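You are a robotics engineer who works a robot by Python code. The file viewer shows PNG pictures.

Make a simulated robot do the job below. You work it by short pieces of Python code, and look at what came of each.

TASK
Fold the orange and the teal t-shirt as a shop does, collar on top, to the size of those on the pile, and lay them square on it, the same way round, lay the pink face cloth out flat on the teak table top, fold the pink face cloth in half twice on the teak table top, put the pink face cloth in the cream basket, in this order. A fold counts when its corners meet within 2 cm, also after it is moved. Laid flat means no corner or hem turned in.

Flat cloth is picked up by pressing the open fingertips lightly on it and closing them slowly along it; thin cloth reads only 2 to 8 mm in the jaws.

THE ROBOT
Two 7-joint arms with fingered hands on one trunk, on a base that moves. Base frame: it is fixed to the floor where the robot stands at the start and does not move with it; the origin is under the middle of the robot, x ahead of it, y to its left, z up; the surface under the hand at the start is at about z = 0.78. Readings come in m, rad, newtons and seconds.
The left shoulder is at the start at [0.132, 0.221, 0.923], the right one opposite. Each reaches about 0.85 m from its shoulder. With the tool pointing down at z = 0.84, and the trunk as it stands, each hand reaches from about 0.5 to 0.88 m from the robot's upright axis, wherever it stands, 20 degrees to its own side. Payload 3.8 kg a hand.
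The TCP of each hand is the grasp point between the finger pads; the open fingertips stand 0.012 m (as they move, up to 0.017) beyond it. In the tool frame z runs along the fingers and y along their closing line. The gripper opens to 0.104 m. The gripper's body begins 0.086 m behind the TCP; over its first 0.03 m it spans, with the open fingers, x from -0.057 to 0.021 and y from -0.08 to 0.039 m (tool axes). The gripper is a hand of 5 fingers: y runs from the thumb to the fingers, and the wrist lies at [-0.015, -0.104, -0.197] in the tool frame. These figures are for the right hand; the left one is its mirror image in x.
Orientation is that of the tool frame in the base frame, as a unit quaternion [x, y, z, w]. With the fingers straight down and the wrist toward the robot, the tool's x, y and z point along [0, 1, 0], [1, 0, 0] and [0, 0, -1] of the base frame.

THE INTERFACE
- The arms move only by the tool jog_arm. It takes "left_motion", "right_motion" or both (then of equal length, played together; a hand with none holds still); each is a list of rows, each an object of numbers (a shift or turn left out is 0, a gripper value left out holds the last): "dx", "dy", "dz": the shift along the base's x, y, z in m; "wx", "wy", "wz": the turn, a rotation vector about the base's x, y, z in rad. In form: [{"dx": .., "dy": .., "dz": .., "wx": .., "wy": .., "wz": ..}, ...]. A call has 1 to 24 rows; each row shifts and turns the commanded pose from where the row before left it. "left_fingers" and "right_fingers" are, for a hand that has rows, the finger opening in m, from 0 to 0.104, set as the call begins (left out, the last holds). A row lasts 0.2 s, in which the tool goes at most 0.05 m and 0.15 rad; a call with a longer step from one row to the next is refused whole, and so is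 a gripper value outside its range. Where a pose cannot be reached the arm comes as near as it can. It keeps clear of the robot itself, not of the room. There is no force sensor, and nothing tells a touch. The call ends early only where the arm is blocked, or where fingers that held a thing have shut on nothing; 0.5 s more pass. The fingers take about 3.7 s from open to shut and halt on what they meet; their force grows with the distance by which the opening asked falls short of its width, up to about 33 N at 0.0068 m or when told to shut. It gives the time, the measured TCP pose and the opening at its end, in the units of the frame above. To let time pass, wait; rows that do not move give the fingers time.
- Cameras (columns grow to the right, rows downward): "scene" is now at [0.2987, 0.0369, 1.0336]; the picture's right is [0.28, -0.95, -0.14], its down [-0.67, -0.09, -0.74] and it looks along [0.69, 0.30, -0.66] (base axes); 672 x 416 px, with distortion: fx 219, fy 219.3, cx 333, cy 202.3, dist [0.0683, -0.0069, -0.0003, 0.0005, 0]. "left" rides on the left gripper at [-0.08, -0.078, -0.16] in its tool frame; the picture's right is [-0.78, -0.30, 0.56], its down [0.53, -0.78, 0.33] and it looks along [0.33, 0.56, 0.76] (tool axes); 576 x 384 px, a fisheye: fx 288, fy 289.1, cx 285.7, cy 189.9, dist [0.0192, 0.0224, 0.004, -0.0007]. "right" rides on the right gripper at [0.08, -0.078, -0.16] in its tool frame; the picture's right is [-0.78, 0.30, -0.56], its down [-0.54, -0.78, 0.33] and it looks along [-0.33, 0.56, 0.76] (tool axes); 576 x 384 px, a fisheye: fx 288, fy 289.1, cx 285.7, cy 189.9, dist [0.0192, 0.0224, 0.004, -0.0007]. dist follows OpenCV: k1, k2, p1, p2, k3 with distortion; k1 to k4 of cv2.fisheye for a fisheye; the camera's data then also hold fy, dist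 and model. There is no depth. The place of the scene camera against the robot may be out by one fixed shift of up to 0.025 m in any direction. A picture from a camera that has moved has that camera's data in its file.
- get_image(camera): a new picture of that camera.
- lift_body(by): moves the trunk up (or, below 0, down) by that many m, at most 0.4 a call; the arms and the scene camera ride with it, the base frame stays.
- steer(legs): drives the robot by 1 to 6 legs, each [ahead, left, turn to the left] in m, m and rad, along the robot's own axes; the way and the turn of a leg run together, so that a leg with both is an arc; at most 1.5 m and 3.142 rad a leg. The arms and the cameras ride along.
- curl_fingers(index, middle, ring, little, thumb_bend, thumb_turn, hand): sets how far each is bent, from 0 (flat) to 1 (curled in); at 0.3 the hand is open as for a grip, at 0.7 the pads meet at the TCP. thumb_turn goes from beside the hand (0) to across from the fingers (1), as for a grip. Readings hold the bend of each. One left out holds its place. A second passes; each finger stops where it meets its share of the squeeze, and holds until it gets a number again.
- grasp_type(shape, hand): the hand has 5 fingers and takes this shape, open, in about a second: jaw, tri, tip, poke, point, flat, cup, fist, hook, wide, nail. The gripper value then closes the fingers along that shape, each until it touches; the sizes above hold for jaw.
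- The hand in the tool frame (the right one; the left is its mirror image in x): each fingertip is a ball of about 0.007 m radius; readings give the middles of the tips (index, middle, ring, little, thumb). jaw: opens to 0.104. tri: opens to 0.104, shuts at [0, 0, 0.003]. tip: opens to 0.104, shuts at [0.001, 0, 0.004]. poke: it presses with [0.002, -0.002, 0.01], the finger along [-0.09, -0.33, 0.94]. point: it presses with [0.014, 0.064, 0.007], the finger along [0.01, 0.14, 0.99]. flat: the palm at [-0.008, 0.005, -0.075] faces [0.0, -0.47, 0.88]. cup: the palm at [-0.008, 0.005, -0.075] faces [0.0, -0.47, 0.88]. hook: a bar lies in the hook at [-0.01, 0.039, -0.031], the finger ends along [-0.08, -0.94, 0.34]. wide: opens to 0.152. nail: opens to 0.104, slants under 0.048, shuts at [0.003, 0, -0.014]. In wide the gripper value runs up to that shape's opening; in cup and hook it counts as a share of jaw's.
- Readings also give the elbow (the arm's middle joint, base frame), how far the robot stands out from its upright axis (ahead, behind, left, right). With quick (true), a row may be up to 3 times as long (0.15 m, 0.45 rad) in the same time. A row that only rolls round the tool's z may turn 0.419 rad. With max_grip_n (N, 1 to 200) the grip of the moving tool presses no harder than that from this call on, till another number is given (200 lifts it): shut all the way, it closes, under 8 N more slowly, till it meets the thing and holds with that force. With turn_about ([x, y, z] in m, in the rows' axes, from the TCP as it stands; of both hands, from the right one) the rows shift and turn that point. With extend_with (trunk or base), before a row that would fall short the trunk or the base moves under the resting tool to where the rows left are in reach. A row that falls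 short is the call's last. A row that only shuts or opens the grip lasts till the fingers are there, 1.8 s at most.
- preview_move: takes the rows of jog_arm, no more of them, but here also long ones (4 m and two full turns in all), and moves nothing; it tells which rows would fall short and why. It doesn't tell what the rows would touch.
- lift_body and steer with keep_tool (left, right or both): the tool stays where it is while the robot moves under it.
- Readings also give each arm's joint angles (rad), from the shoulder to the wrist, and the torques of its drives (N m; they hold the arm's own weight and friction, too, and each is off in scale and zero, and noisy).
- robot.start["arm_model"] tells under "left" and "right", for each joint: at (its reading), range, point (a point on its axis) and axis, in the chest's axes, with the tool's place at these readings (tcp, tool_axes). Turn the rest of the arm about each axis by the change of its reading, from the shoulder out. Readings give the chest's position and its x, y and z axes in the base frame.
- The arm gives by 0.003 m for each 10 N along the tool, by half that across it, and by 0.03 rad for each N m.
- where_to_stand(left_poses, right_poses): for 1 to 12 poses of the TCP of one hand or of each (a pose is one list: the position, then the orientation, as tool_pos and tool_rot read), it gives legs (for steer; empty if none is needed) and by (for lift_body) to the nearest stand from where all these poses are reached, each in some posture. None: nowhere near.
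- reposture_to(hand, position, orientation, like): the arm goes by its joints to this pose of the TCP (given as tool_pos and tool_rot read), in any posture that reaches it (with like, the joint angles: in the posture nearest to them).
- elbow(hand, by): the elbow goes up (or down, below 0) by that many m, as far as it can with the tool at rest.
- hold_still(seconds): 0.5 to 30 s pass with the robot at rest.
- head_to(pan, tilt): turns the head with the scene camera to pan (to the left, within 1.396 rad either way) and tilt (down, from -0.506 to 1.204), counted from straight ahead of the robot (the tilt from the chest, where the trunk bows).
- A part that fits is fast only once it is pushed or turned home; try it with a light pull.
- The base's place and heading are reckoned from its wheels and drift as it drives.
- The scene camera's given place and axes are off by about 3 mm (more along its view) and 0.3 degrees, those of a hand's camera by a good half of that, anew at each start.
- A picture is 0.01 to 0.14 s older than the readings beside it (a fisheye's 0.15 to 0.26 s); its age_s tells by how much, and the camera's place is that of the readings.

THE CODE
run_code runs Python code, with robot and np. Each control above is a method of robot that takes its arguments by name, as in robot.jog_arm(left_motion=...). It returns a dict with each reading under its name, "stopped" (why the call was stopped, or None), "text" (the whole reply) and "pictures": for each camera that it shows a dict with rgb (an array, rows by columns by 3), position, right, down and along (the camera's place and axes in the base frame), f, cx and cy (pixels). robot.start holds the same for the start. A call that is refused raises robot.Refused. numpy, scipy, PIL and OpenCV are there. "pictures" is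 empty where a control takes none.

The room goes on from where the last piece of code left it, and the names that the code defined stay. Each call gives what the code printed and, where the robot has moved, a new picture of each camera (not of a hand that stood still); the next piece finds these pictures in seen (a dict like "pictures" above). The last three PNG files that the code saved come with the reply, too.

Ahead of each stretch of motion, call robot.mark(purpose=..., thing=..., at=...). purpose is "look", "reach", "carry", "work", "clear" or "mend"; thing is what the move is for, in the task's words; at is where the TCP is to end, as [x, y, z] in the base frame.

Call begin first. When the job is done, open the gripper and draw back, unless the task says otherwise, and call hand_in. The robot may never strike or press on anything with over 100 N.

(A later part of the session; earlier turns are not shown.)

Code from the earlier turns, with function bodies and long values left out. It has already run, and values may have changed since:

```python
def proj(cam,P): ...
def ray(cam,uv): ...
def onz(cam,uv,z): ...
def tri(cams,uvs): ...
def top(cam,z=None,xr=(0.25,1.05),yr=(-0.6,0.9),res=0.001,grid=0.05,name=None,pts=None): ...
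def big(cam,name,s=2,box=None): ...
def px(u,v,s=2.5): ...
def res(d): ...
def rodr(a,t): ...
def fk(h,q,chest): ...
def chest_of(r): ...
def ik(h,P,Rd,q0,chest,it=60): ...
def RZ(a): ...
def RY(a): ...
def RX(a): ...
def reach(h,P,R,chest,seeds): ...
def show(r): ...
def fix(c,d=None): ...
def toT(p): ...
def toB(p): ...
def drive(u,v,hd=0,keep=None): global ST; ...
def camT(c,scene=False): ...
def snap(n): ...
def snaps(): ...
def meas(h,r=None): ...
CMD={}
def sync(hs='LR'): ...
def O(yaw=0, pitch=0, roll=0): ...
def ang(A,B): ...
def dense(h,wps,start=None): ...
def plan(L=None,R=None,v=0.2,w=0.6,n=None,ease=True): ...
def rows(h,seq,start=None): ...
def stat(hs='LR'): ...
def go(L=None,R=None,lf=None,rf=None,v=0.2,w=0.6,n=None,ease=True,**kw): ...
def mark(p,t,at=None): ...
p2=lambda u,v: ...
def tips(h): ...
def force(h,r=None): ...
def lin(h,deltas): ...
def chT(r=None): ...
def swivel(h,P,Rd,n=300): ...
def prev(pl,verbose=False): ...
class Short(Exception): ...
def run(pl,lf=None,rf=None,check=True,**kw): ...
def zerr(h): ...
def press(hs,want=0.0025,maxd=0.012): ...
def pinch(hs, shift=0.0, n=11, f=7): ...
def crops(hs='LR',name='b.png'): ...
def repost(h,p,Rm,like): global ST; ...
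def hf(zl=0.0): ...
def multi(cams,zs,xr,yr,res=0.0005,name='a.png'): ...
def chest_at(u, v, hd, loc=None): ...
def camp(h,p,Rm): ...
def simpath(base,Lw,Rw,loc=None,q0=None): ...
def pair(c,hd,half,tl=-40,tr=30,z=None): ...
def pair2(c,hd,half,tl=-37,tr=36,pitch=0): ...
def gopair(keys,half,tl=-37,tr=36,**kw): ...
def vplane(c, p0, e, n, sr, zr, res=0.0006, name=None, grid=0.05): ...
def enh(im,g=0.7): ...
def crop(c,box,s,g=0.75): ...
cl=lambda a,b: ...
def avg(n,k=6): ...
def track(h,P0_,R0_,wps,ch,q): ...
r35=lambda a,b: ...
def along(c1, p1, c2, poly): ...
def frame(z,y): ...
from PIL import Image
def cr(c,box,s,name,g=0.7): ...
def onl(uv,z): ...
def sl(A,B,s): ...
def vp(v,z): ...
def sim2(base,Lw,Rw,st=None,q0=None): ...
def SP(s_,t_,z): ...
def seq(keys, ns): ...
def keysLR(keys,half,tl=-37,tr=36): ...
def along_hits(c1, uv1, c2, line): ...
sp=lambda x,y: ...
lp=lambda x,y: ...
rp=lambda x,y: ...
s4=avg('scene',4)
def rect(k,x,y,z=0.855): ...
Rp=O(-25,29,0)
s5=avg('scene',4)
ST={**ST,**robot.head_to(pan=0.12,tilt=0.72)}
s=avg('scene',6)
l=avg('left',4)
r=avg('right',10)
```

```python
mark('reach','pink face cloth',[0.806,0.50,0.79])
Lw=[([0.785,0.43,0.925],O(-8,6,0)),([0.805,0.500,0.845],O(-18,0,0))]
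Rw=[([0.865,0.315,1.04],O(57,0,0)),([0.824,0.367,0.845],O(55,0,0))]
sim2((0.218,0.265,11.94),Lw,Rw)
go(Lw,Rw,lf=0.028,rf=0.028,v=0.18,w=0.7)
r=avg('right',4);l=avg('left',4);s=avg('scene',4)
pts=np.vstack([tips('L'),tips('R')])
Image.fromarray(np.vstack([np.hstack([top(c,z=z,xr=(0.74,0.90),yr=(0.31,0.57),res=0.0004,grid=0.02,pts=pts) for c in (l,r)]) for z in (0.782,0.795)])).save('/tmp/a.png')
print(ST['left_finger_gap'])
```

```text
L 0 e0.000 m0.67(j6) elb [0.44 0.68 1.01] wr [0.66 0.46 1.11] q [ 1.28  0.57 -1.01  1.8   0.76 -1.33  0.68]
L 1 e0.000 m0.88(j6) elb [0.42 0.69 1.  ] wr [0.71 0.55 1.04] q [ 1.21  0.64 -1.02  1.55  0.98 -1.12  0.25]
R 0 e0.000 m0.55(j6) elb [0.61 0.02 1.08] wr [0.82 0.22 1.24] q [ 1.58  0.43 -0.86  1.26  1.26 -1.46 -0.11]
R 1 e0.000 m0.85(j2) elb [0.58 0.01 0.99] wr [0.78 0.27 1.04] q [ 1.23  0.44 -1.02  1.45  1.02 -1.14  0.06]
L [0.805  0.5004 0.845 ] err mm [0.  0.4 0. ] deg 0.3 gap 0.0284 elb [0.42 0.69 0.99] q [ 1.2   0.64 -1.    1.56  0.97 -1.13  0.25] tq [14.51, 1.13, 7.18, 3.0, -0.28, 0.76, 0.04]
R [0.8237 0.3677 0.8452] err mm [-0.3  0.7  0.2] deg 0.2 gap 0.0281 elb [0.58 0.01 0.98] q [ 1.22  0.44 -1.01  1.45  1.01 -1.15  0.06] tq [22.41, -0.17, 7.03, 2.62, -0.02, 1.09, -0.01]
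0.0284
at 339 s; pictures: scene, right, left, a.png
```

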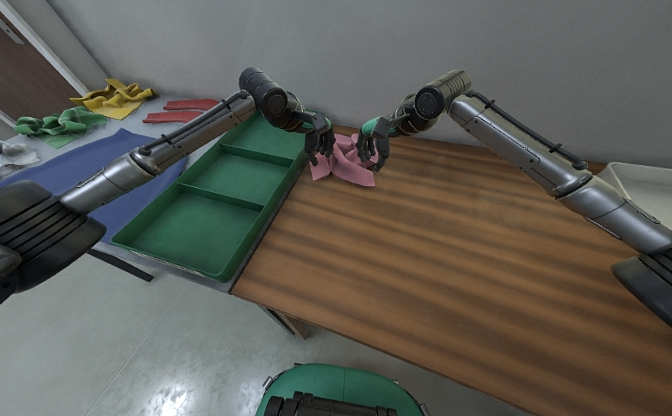

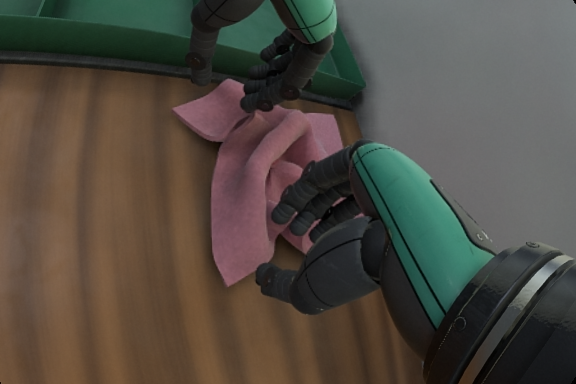

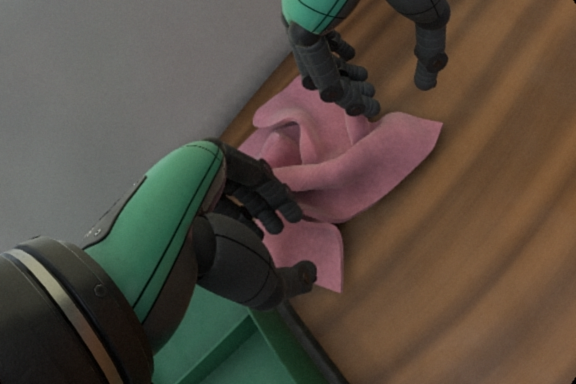

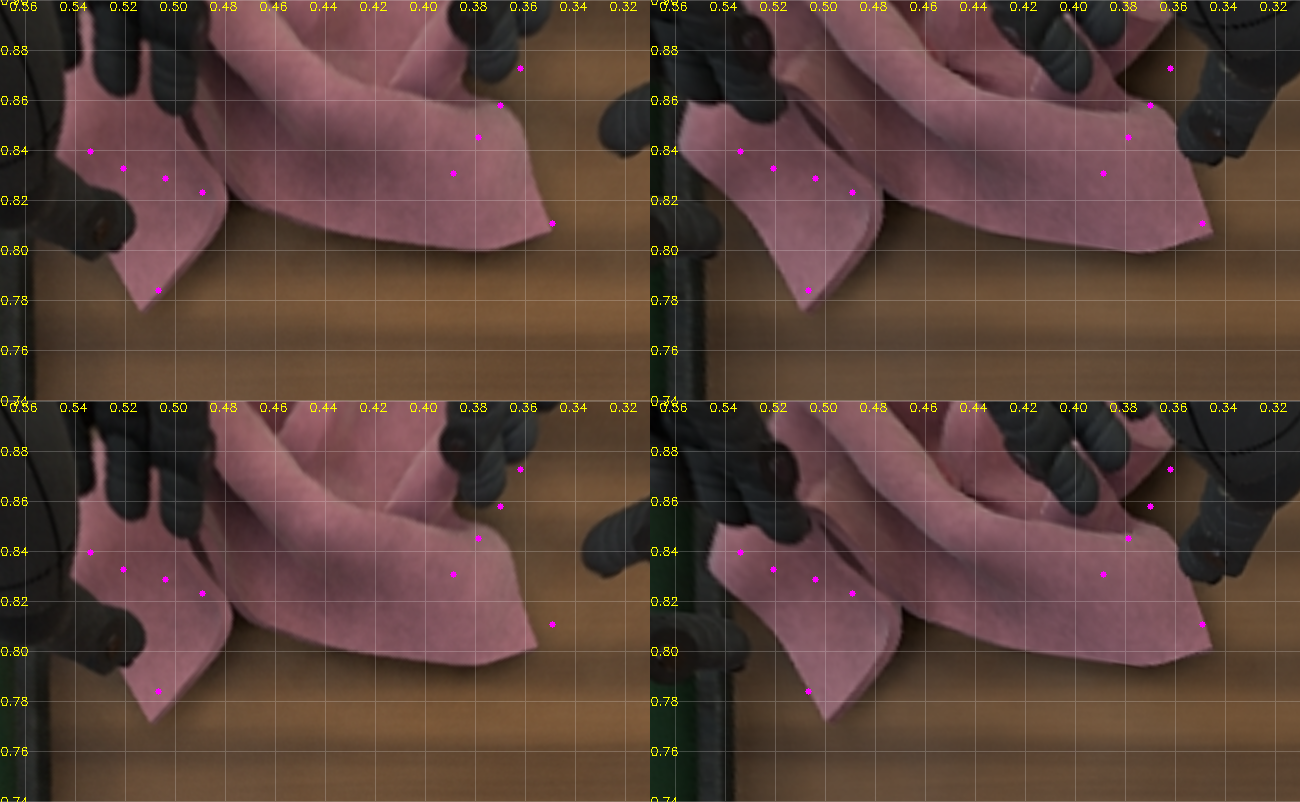

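```python
RL,RR_=O(-15),O(55)
pL=[0.8045,0.5065];pR_=[0.8225,0.371]
go([(pL+[0.806],RL),(pL+[0.788],RL)],[(pR_+[0.806],RR_),(pR_+[0.788],RR_)],lf=0.025,rf=0.028,v=0.08)
press('LR',want=0.0025,maxd=0.006)
pinch('LR',shift=0.002,f=7)
r=avg('right',3); l=avg('left',3)
cr(l,(200,60,480,340),3,'a.png',0.7);cr(r,(120,60,400,340),3,'b.png',0.7)
```

```text
L [0.8047 0.5069 0.7916] err mm [0.2 0.4 3.6] deg 0.4 gap 0.0263 elb [0.41 0.69 0.97] q [ 1.12  0.63 -1.03  1.51  0.89 -1.02  0.28] tq [11.46, 2.11, 4.72, 2.28, -0.1, 0.04, -0.01]
R [0.8226 0.3716 0.7923] err mm [0.1 0.6 4.3] deg 0.5 gap 0.0284 elb [0.58 0.02 0.97] q [ 1.15  0.42 -1.03  1.39  0.96 -1.04  0.03] tq [15.71, 0.24, 3.93, 2.04, 0.01, -0.11, 0.07]
L [0.8047 0.5069 0.7916] err mm [0.2 0.4 3.6] deg 0.4 gap 0.0263 elb [0.41 0.69 0.97] q [ 1.12  0.63 -1.03  1.51  0.89 -1.02  0.28] tq [11.46, 2.11, 4.72, 2.28, -0.1, 0.04, -0.01]
R [0.8226 0.3716 0.7923] err mm [0.1 0.6 4.3] deg 0.5 gap 0.0284 elb [0.58 0.02 0.97] q [ 1.15  0.42 -1.03  1.39  0.96 -1.04  0.03] tq [15.71, 0.24, 3.93, 2.04, 0.01, -0.11, 0.07]
L [0.8057 0.5063 0.792 ] err mm [-0.7  0.3  4. ] deg 0.3 gap 0.0 elb [0.41 0.68 0.97] q [ 1.12  0.62 -1.03  1.5   0.89 -1.03  0.28] tq [11.44, 1.09, 4.72, 2.19, -0.09, 0.44, 0.01]
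R [0.8229 0.3734 0.7927] err mm [-0.8  0.8  4.7] deg 0.3 gap 0.0 elb [0.58 0.02 0.96] q [ 1.15  0.41 -1.04  1.38  0.96 -1.04  0.03] tq [16.17, -0.56, 3.55, 1.75, 0.12, 0.34, -0.02]
L [[-0.007, 0.0009, 0.0044], [0.0106, -0.0001, 0.0046], [0.0275, -0.0004, 0.0], [0.0424, 0.002, -0.0119], [0.0005, -0.0042, 0.0045]]
R [[0.0058, 0.0049, 0.0053], [-0.0109, 0.0067, 0.0056], [-0.0274, 0.0, 0.0005], [-0.0427, 0.0018, -0.0123], [0.0008, -0.0119, 0.0033]]
at 345 s; pictures: scene, right, left, a.png, b.png
```

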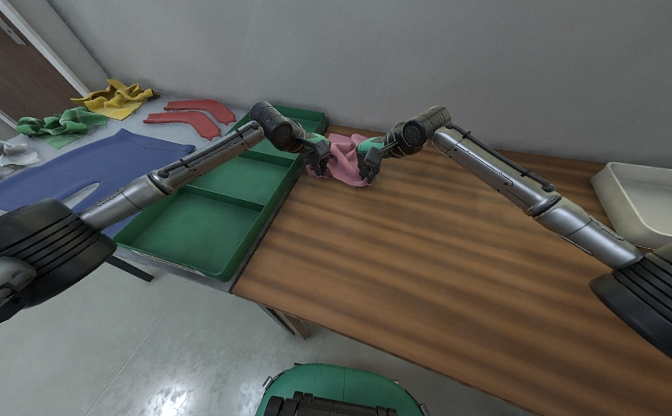

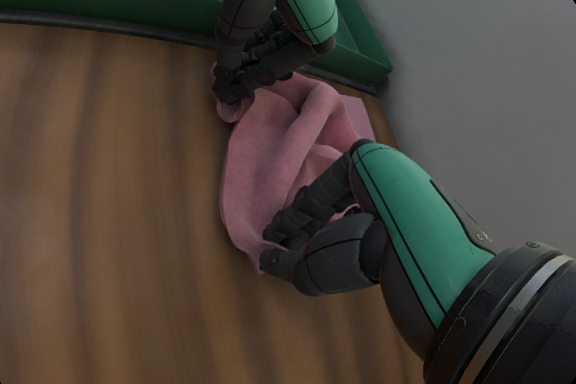

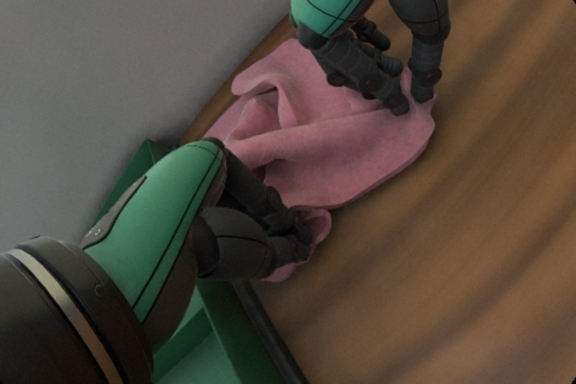

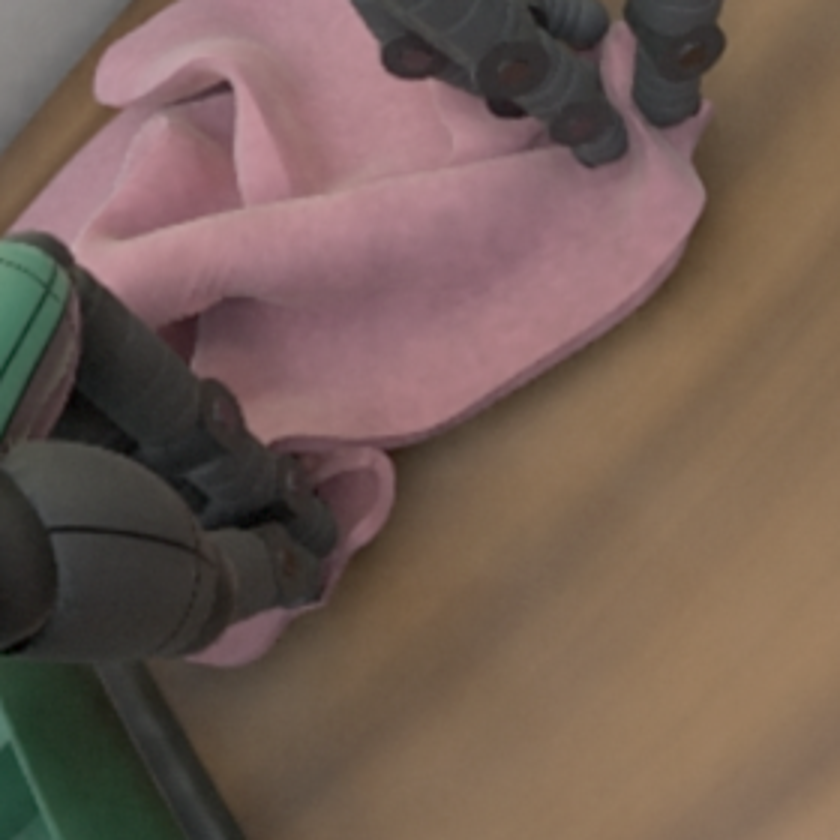

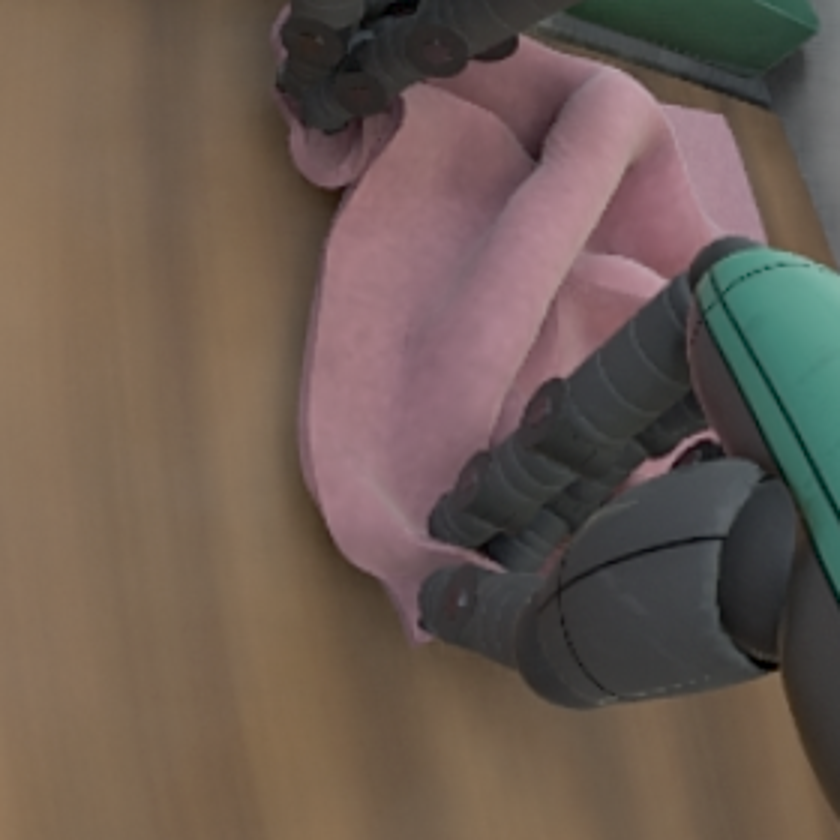

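```python
mark('mend','pink face cloth',[0.81,0.505,0.79])
run({'L':lin('L',[[0,0,0.008],[0,0,0.014],[0,0,0.012],[0,0,0.004],[0,0,0],[0,0,0]]),'R':lin('R',[[0,0,0.003]]+[[0,0,0]]*5)},lf=0.036,check=False)
r=avg('right',4);l=avg('left',4)
pts=tips('L')
Image.fromarray(np.vstack([np.hstack([top(c,z=z,xr=(0.74,0.90),yr=(0.42,0.58),res=0.0003,grid=0.02,pts=pts) for c in (l,r)]) for z in (0.784,0.797)])).save('/tmp/a.png')
cr(l,(230,150,430,350),5,'b.png',0.7)
```

```text
L [0.8058 0.5065 0.8271] err mm [-0.7  0.5  1.1] deg 0.3 gap 0.0349 elb [0.41 0.69 0.99] q [ 1.16  0.64 -1.    1.54  0.92 -1.1   0.29] tq [14.17, 1.95, 7.21, 3.3, -0.29, 0.68, 0.03]
R [0.823  0.3735 0.7931] err mm [-0.6  0.8  2.1] deg 0.1 gap 0.0 elb [0.58 0.02 0.97] q [ 1.15  0.41 -1.03  1.38  0.96 -1.05  0.03] tq [18.77, -0.54, 5.09, 2.0, -0.11, 0.69, 0.03]
at 346 s; pictures: scene, left, a.png, b.png
```

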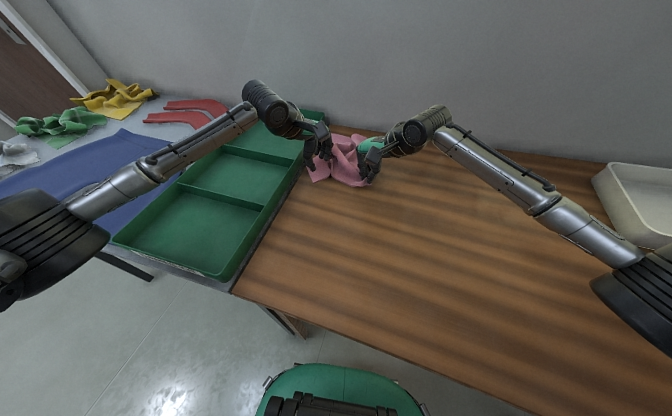

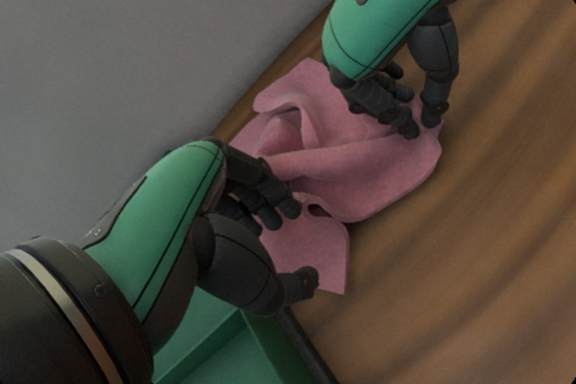

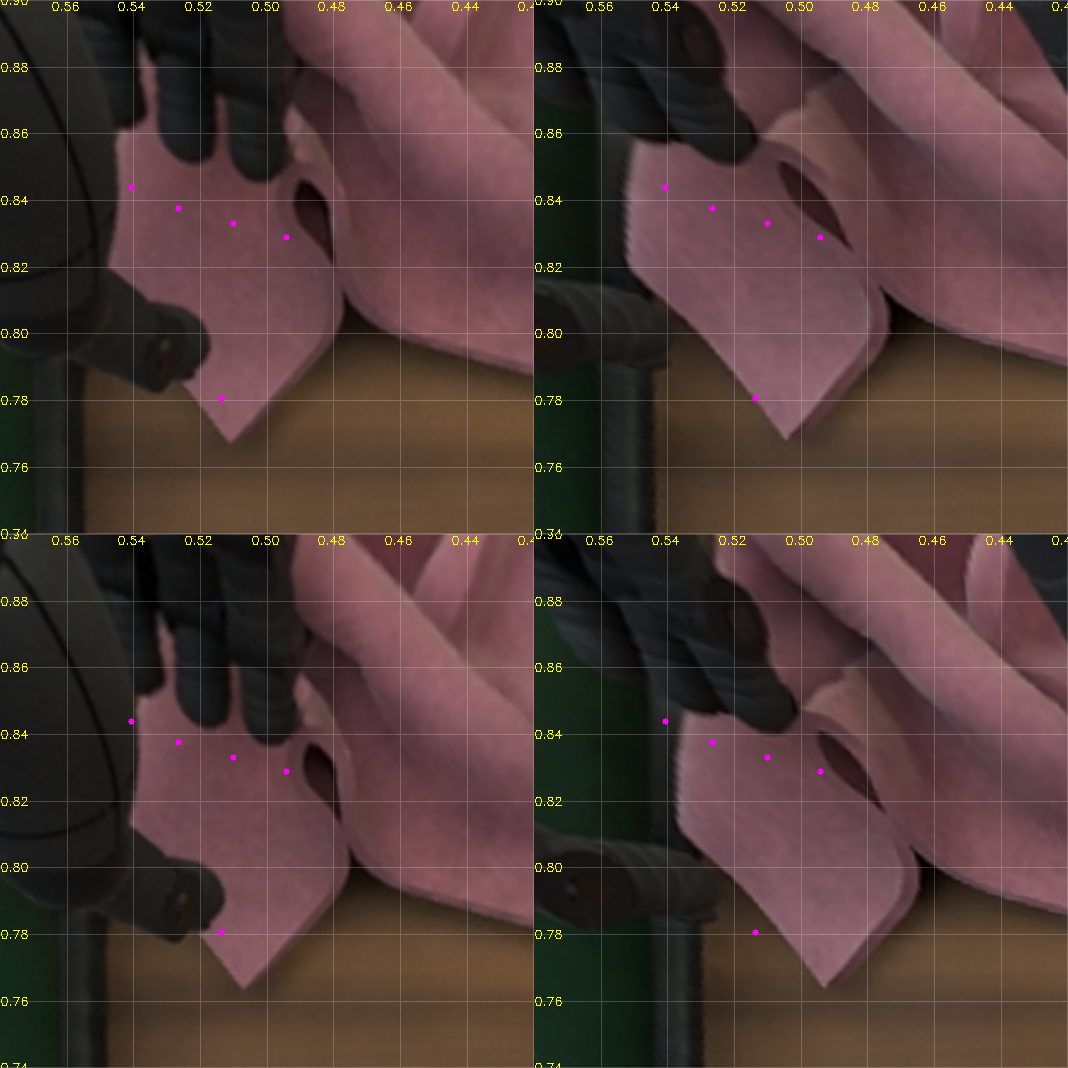

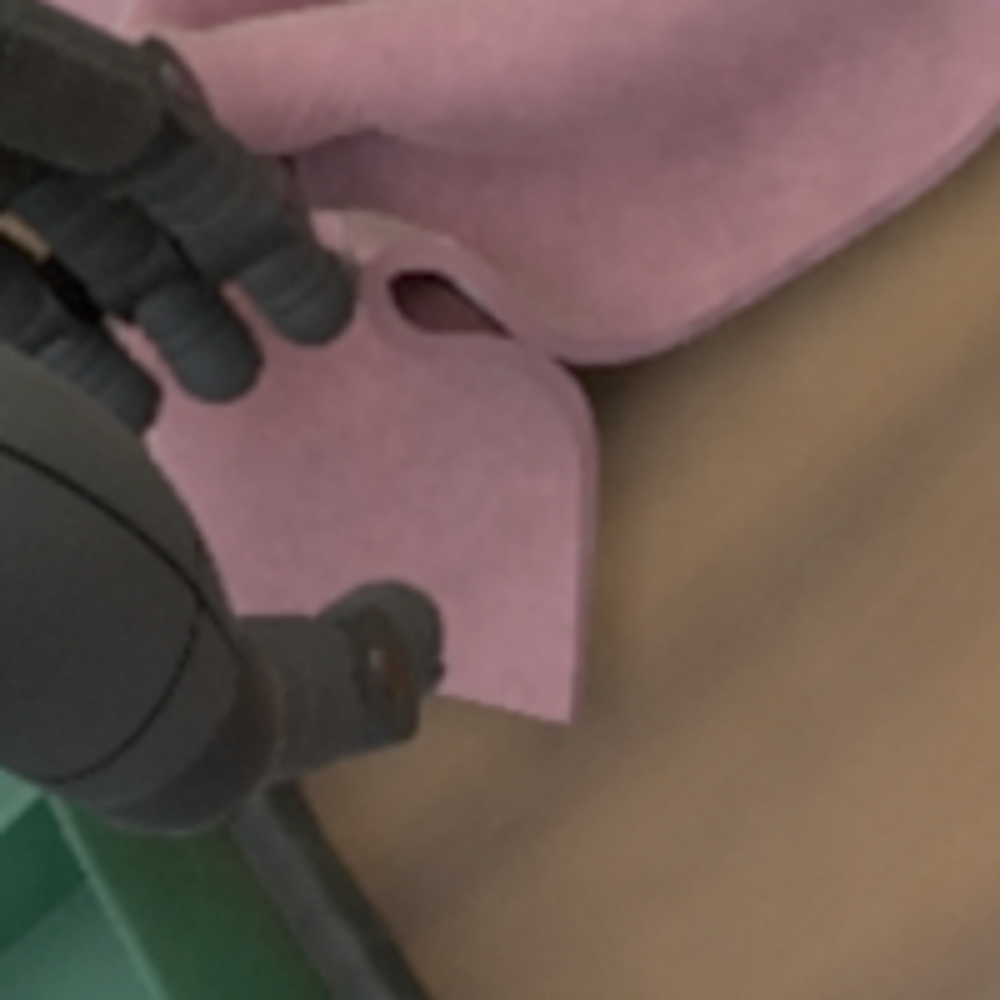

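```python
RL=O(-9,4,0)
go(L=[([0.8045,0.509,0.803],RL),([0.8045,0.509,0.7885],RL)],v=0.07)
press('L',want=0.0035,maxd=0.006)
pinch('L',shift=0.005,f=7)
r=avg('right',3); l=avg('left',3)
cr(l,(200,60,480,340),3,'a.png',0.7)
```

```text
L [0.804  0.5095 0.7926] err mm [-0.5  0.5  4.1] deg 0.2 gap 0.0356 elb [0.4  0.69 0.97] q [ 1.09  0.66 -1.03  1.59  0.75 -1.    0.48] tq [11.19, 1.45, 4.66, 1.75, -0.1, 0.14, -0.1]
L [0.804  0.5095 0.7926] err mm [-0.5  0.5  4.1] deg 0.2 gap 0.0356 elb [0.4  0.69 0.97] q [ 1.09  0.66 -1.03  1.59  0.75 -1.    0.48] tq [11.19, 1.45, 4.66, 1.75, -0.1, 0.14, -0.1]
L [0.8091 0.5083 0.7914] err mm [-0.3  0.1  2.9] deg 0.3 gap 0.0 elb [0.4  0.69 0.97] q [ 1.09  0.65 -1.03  1.56  0.75 -0.99  0.46] tq [11.99, 1.75, 5.43, 2.28, -0.29, 0.44, -0.03]
L [[-0.0062, -0.0007, 0.0026], [0.0116, 0.0022, 0.0031], [0.027, 0.0007, 0.0003], [0.0431, 0.001, -0.0121], [0.0024, -0.0078, 0.0022]]
at 351 s; pictures: scene, left, a.png
```

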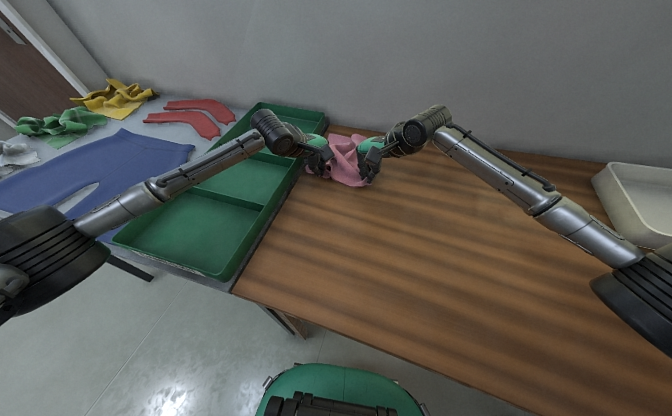

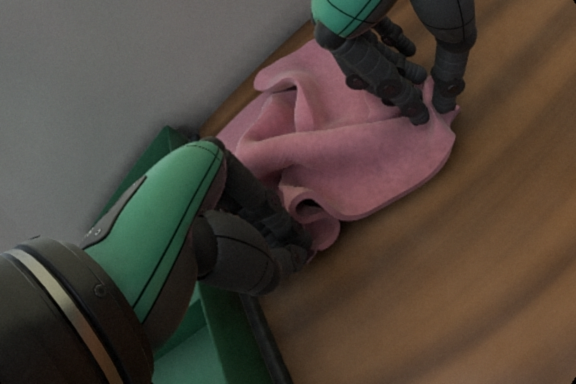

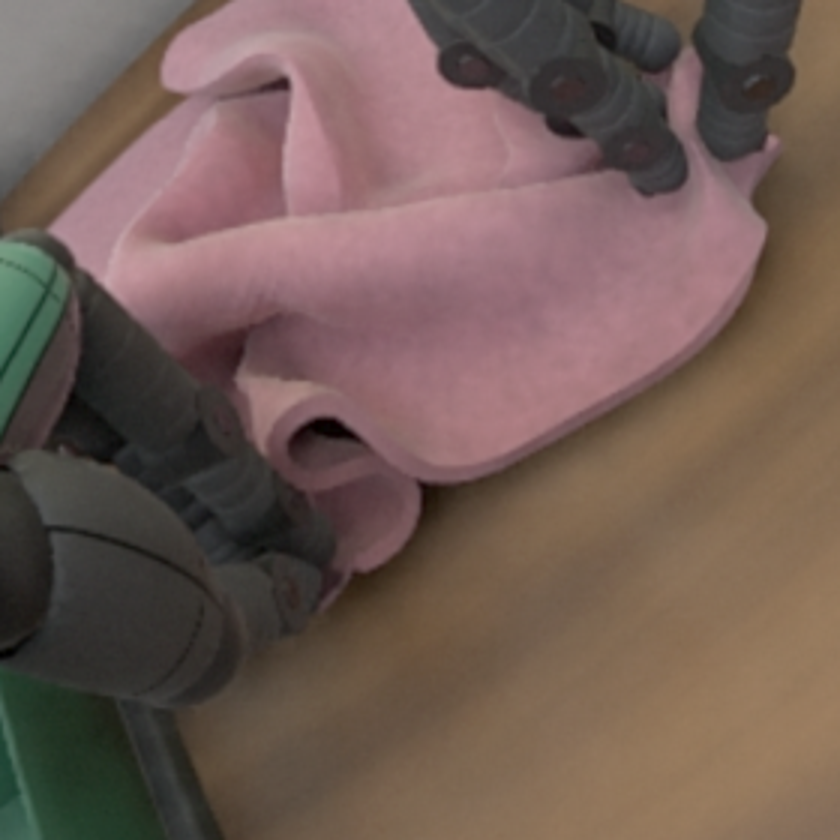

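```python
r=avg('right',8); l=avg('left',8)
cr(l,(250,190,370,310),8,'a.png',0.6);cr(r,(180,30,300,150),8,'b.png',0.6)
```

```text
at 351 s; pictures: a.png, b.png
```

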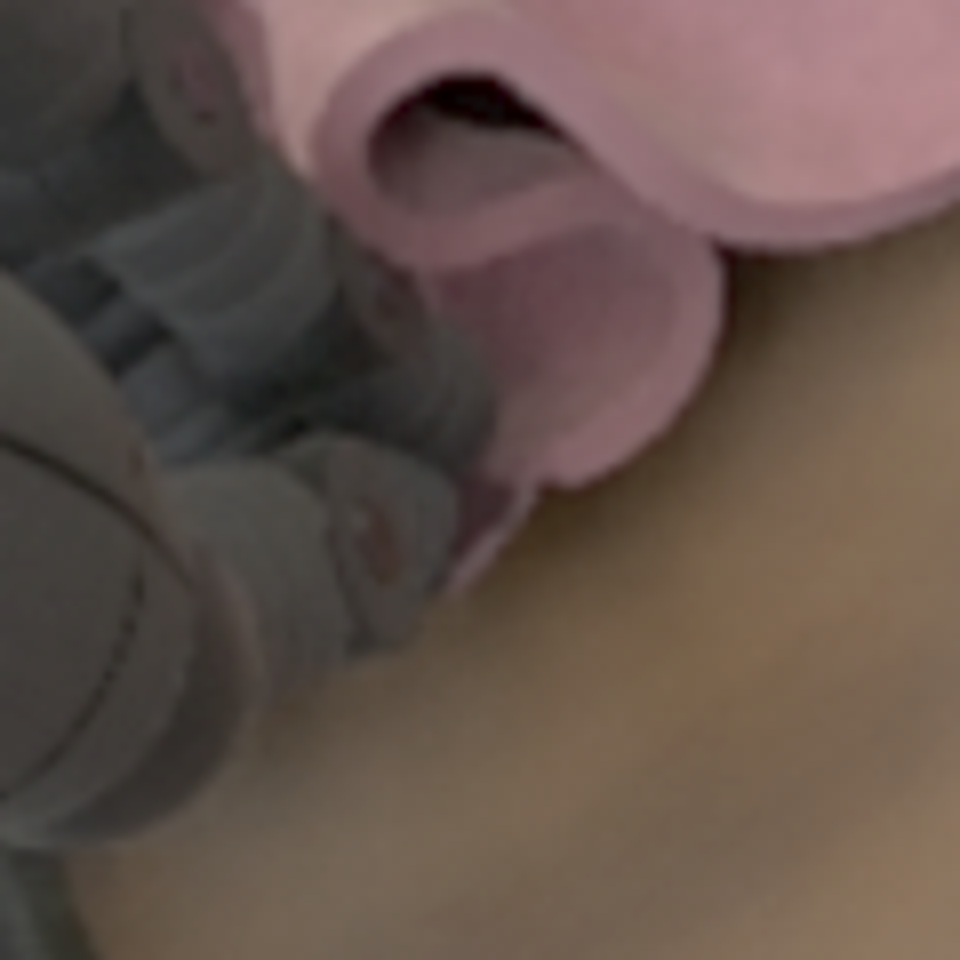

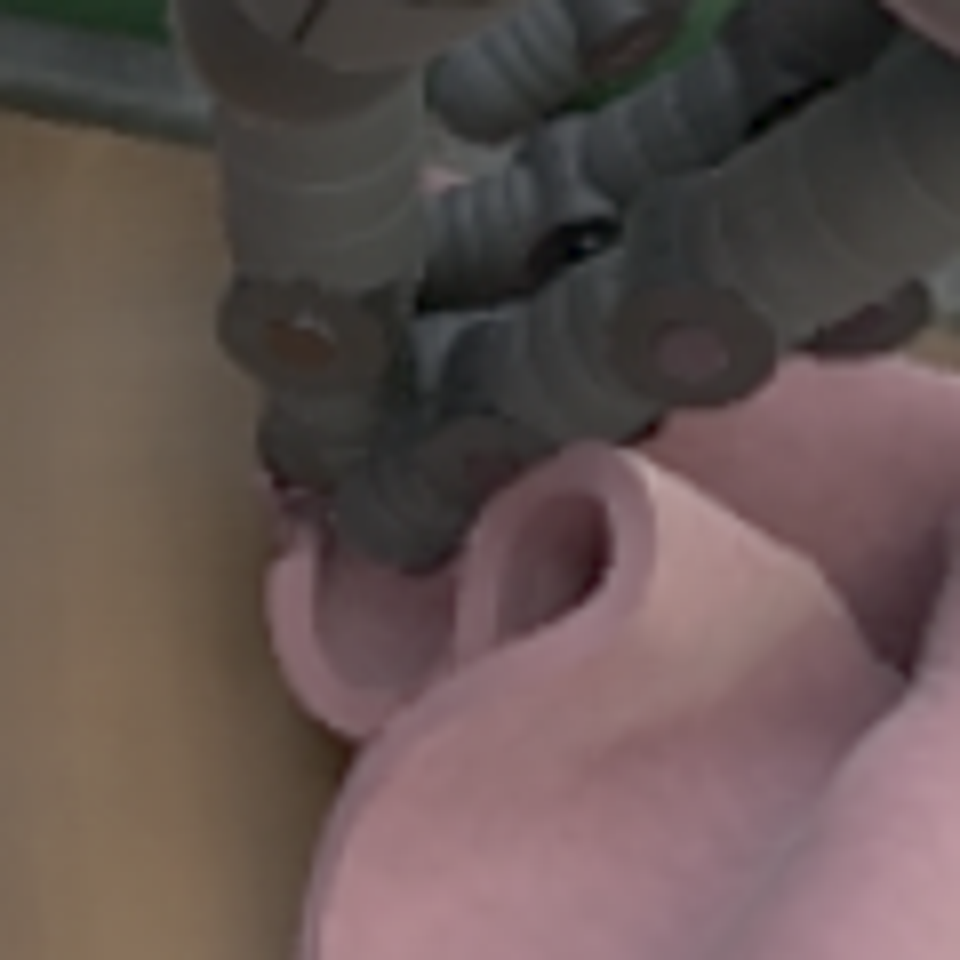

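```python
mark('carry','pink face cloth',[0.80,0.50,0.825])
run({'L':lin('L',[[-0.001,0,0.008],[-0.002,0,0.012],[-0.002,0,0.014]]),'R':lin('R',[[-0.001,-0.002,0.008],[-0.002,-0.004,0.012],[-0.002,-0.006,0.012]])},check=False)
r=avg('right',4); l=avg('left',4)
cr(l,(200,60,480,340),3,'a.png',0.7);cr(r,(120,20,400,300),3,'b.png',0.7)
print(ST['left_fingertips'],ST['right_fingertips'])
```

```text
L [0.8041 0.5093 0.8225] err mm [-0.3  1.1  0. ] deg 0.2 gap 0.0 elb [0.4  0.7  0.98] q [ 1.12  0.68 -1.01  1.63  0.79 -1.07  0.47] tq [14.52, 1.26, 6.93, 2.99, -0.33, 0.76, -0.03]
R [0.8182 0.3612 0.8233] err mm [-0.5  0.6  0.3] deg 0.2 gap 0.0 elb [0.58 0.   0.98] q [ 1.19  0.47 -1.03  1.47  1.   -1.11  0.07] tq [22.96, -0.56, 6.97, 2.59, 0.06, 1.02, 0.0]
[[-0.0062, -0.0007, 0.0026], [0.0116, 0.0022, 0.0031], [0.027, 0.0007, 0.0003], [0.0417, 0.0027, -0.0111], [0.0027, -0.0075, 0.0022]] [[0.0058, 0.0049, 0.0053], [-0.0109, 0.0067, 0.0056], [-0.0274, 0.0, 0.0005], [-0.0427, 0.0018, -0.0123], [0.0008, -0.0119, 0.0033]]
at 352 s; pictures: scene, right, left, a.png, b.png
```

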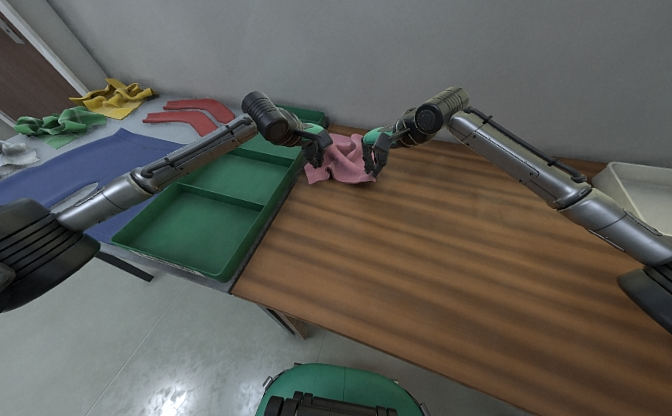

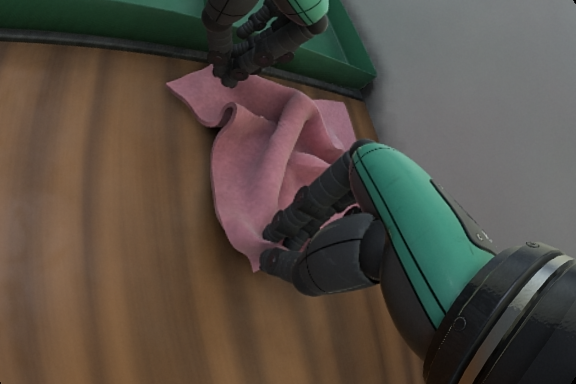

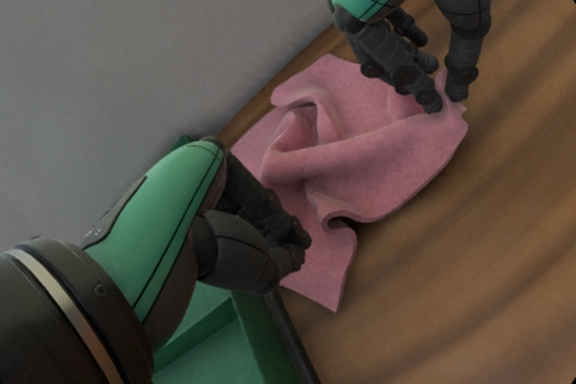

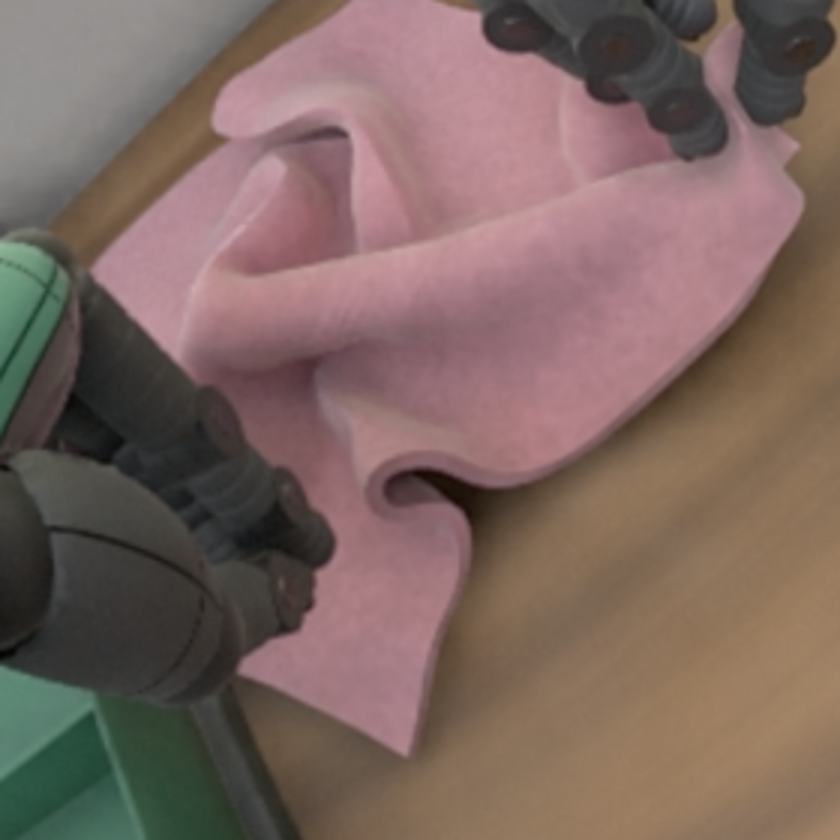

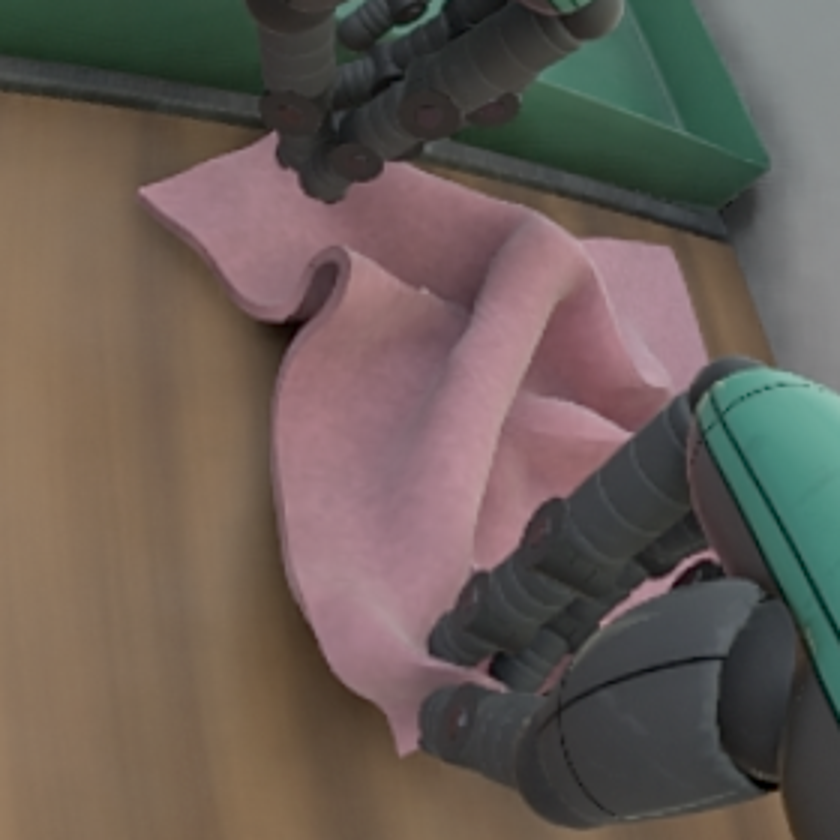

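```python
mark('work','pink face cloth',[0.755,0.215,0.815])
go([([0.803,0.50,0.845],O(-25,2,0)),([0.795,0.46,0.85],O(-45,1.5,0))],[([0.795,0.30,0.83],O(50,0,0)),([0.755,0.215,0.815],O(45,0,0))],lf=0.045,v=0.13)
r=avg('right',4);l=avg('left',4);s=avg('scene',4)
pts=tips('L')
Image.fromarray(np.hstack([top(c,z=0.784,xr=(0.68,1.04),yr=(0.16,0.58),res=0.00065,grid=0.05,pts=pts) for c in (s,l)])).save('/tmp/a.png')
cr(l,(200,60,500,360),3,'b.png',0.7)
```

```text
L [0.7947 0.46   0.8507] err mm [-0.3  0.   0.7] deg 0.3 gap 0.0448 elb [0.43 0.68 0.99] q [ 1.22  0.58 -0.98  1.47  1.29 -1.12 -0.31] tq [14.83, 1.32, 7.15, 3.09, 0.17, 0.74, 0.05]
R [0.7547 0.2161 0.8145] err mm [-0.3  1.1 -0.5] deg 0.3 gap 0.0 elb [ 0.5  -0.14  0.99] q [ 0.93  1.   -0.92  2.    0.99 -1.04  0.3 ] tq [16.22, 2.48, 6.84, 1.89, -0.08, 0.79, 0.07]
at 355 s; pictures: scene, right, left, a.png, b.png
```

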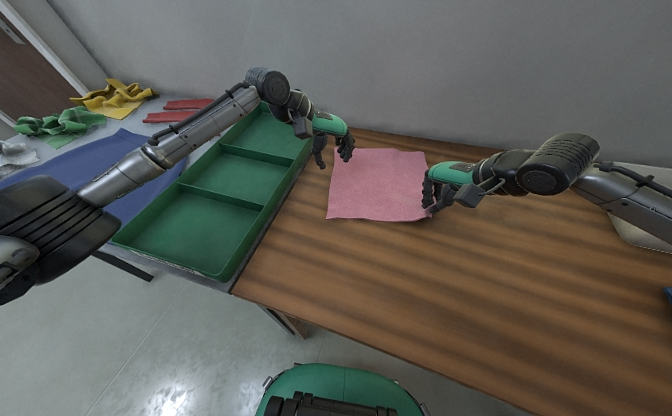

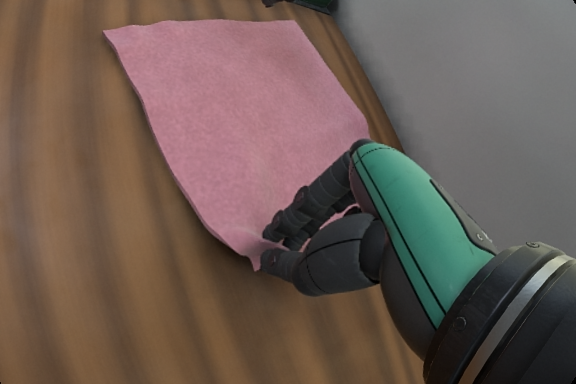

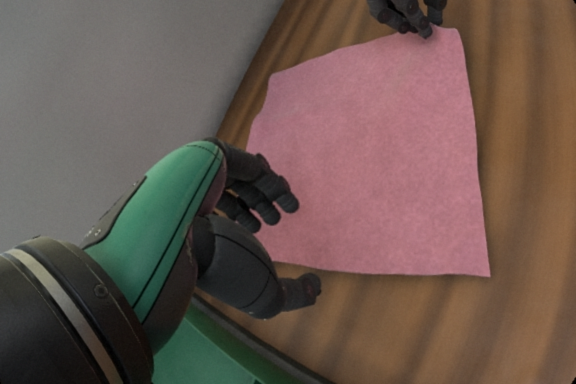

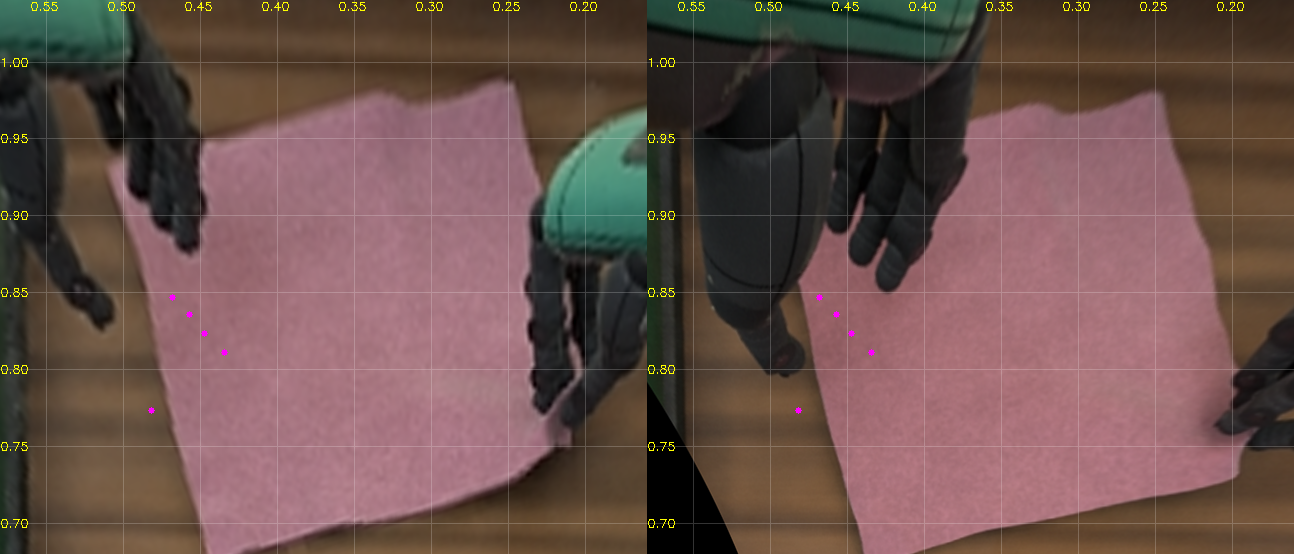

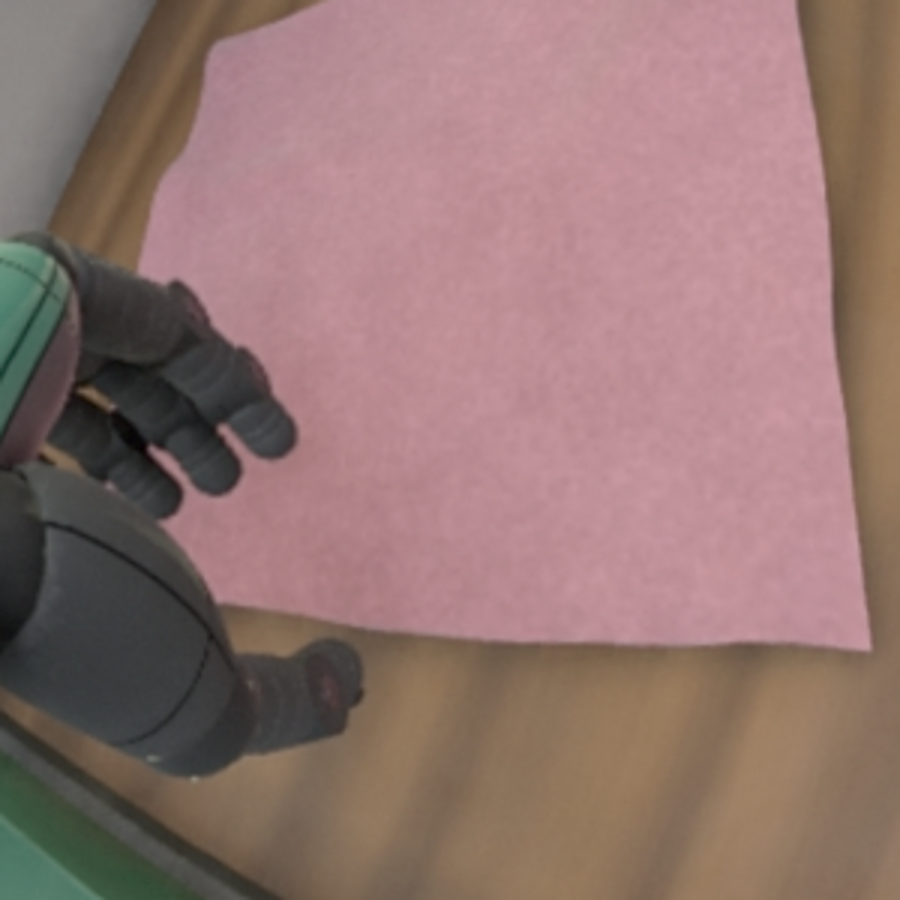

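```python
mark('carry','pink face cloth',[0.722,0.165,0.797])
go(R=[([0.738,0.19,0.805],O(52,0,0)),([0.722,0.165,0.797],O(57,0,0))],v=0.08)
mark('clear','pink face cloth',[0.72,0.15,0.87])
y=CMD['R'][1][:,1]
Rr=lin('R',[-y*0.002]*5+[-y*0.004+[0,0,0.008],-y*0.003+[0,0,0.02],[0,0,0.025],[0,0,0.02]])
run({'R':Rr},rf=0.04,check=False)
ST={**ST,**robot.hold_still(seconds=1.5)}
r=avg('right',4);l=avg('left',4);s=avg('scene',4)
Image.fromarray(np.hstack([top(c,z=0.784,xr=(0.60,1.0),yr=(0.10,0.52),res=0.00065,grid=0.05) for c in (s,l)])).save('/tmp/a.png')
cr(r,(0,0,400,384),3,'b.png',0.7)
```

```text
R [0.7215 0.1655 0.7977] err mm [-0.5  0.5  0.7] deg 0.2 gap 0.0 elb [ 0.46 -0.18  1.02] q [ 0.82  1.22 -0.89  2.06  1.25 -0.87 -0.05] tq [13.03, 4.33, 7.44, 1.69, 0.15, 0.82, 0.03]
R [0.7121 0.1516 0.87  ] err mm [-0.6  0.8 -0. ] deg 0.2 gap 0.0418 elb [ 0.45 -0.2   1.06] q [ 0.9   1.33 -0.78  2.16  1.42 -0.98 -0.05] tq [13.05, 4.74, 7.79, 1.31, 0.17, 1.0, 0.06]
at 360 s; pictures: scene, right, a.png, b.png
```

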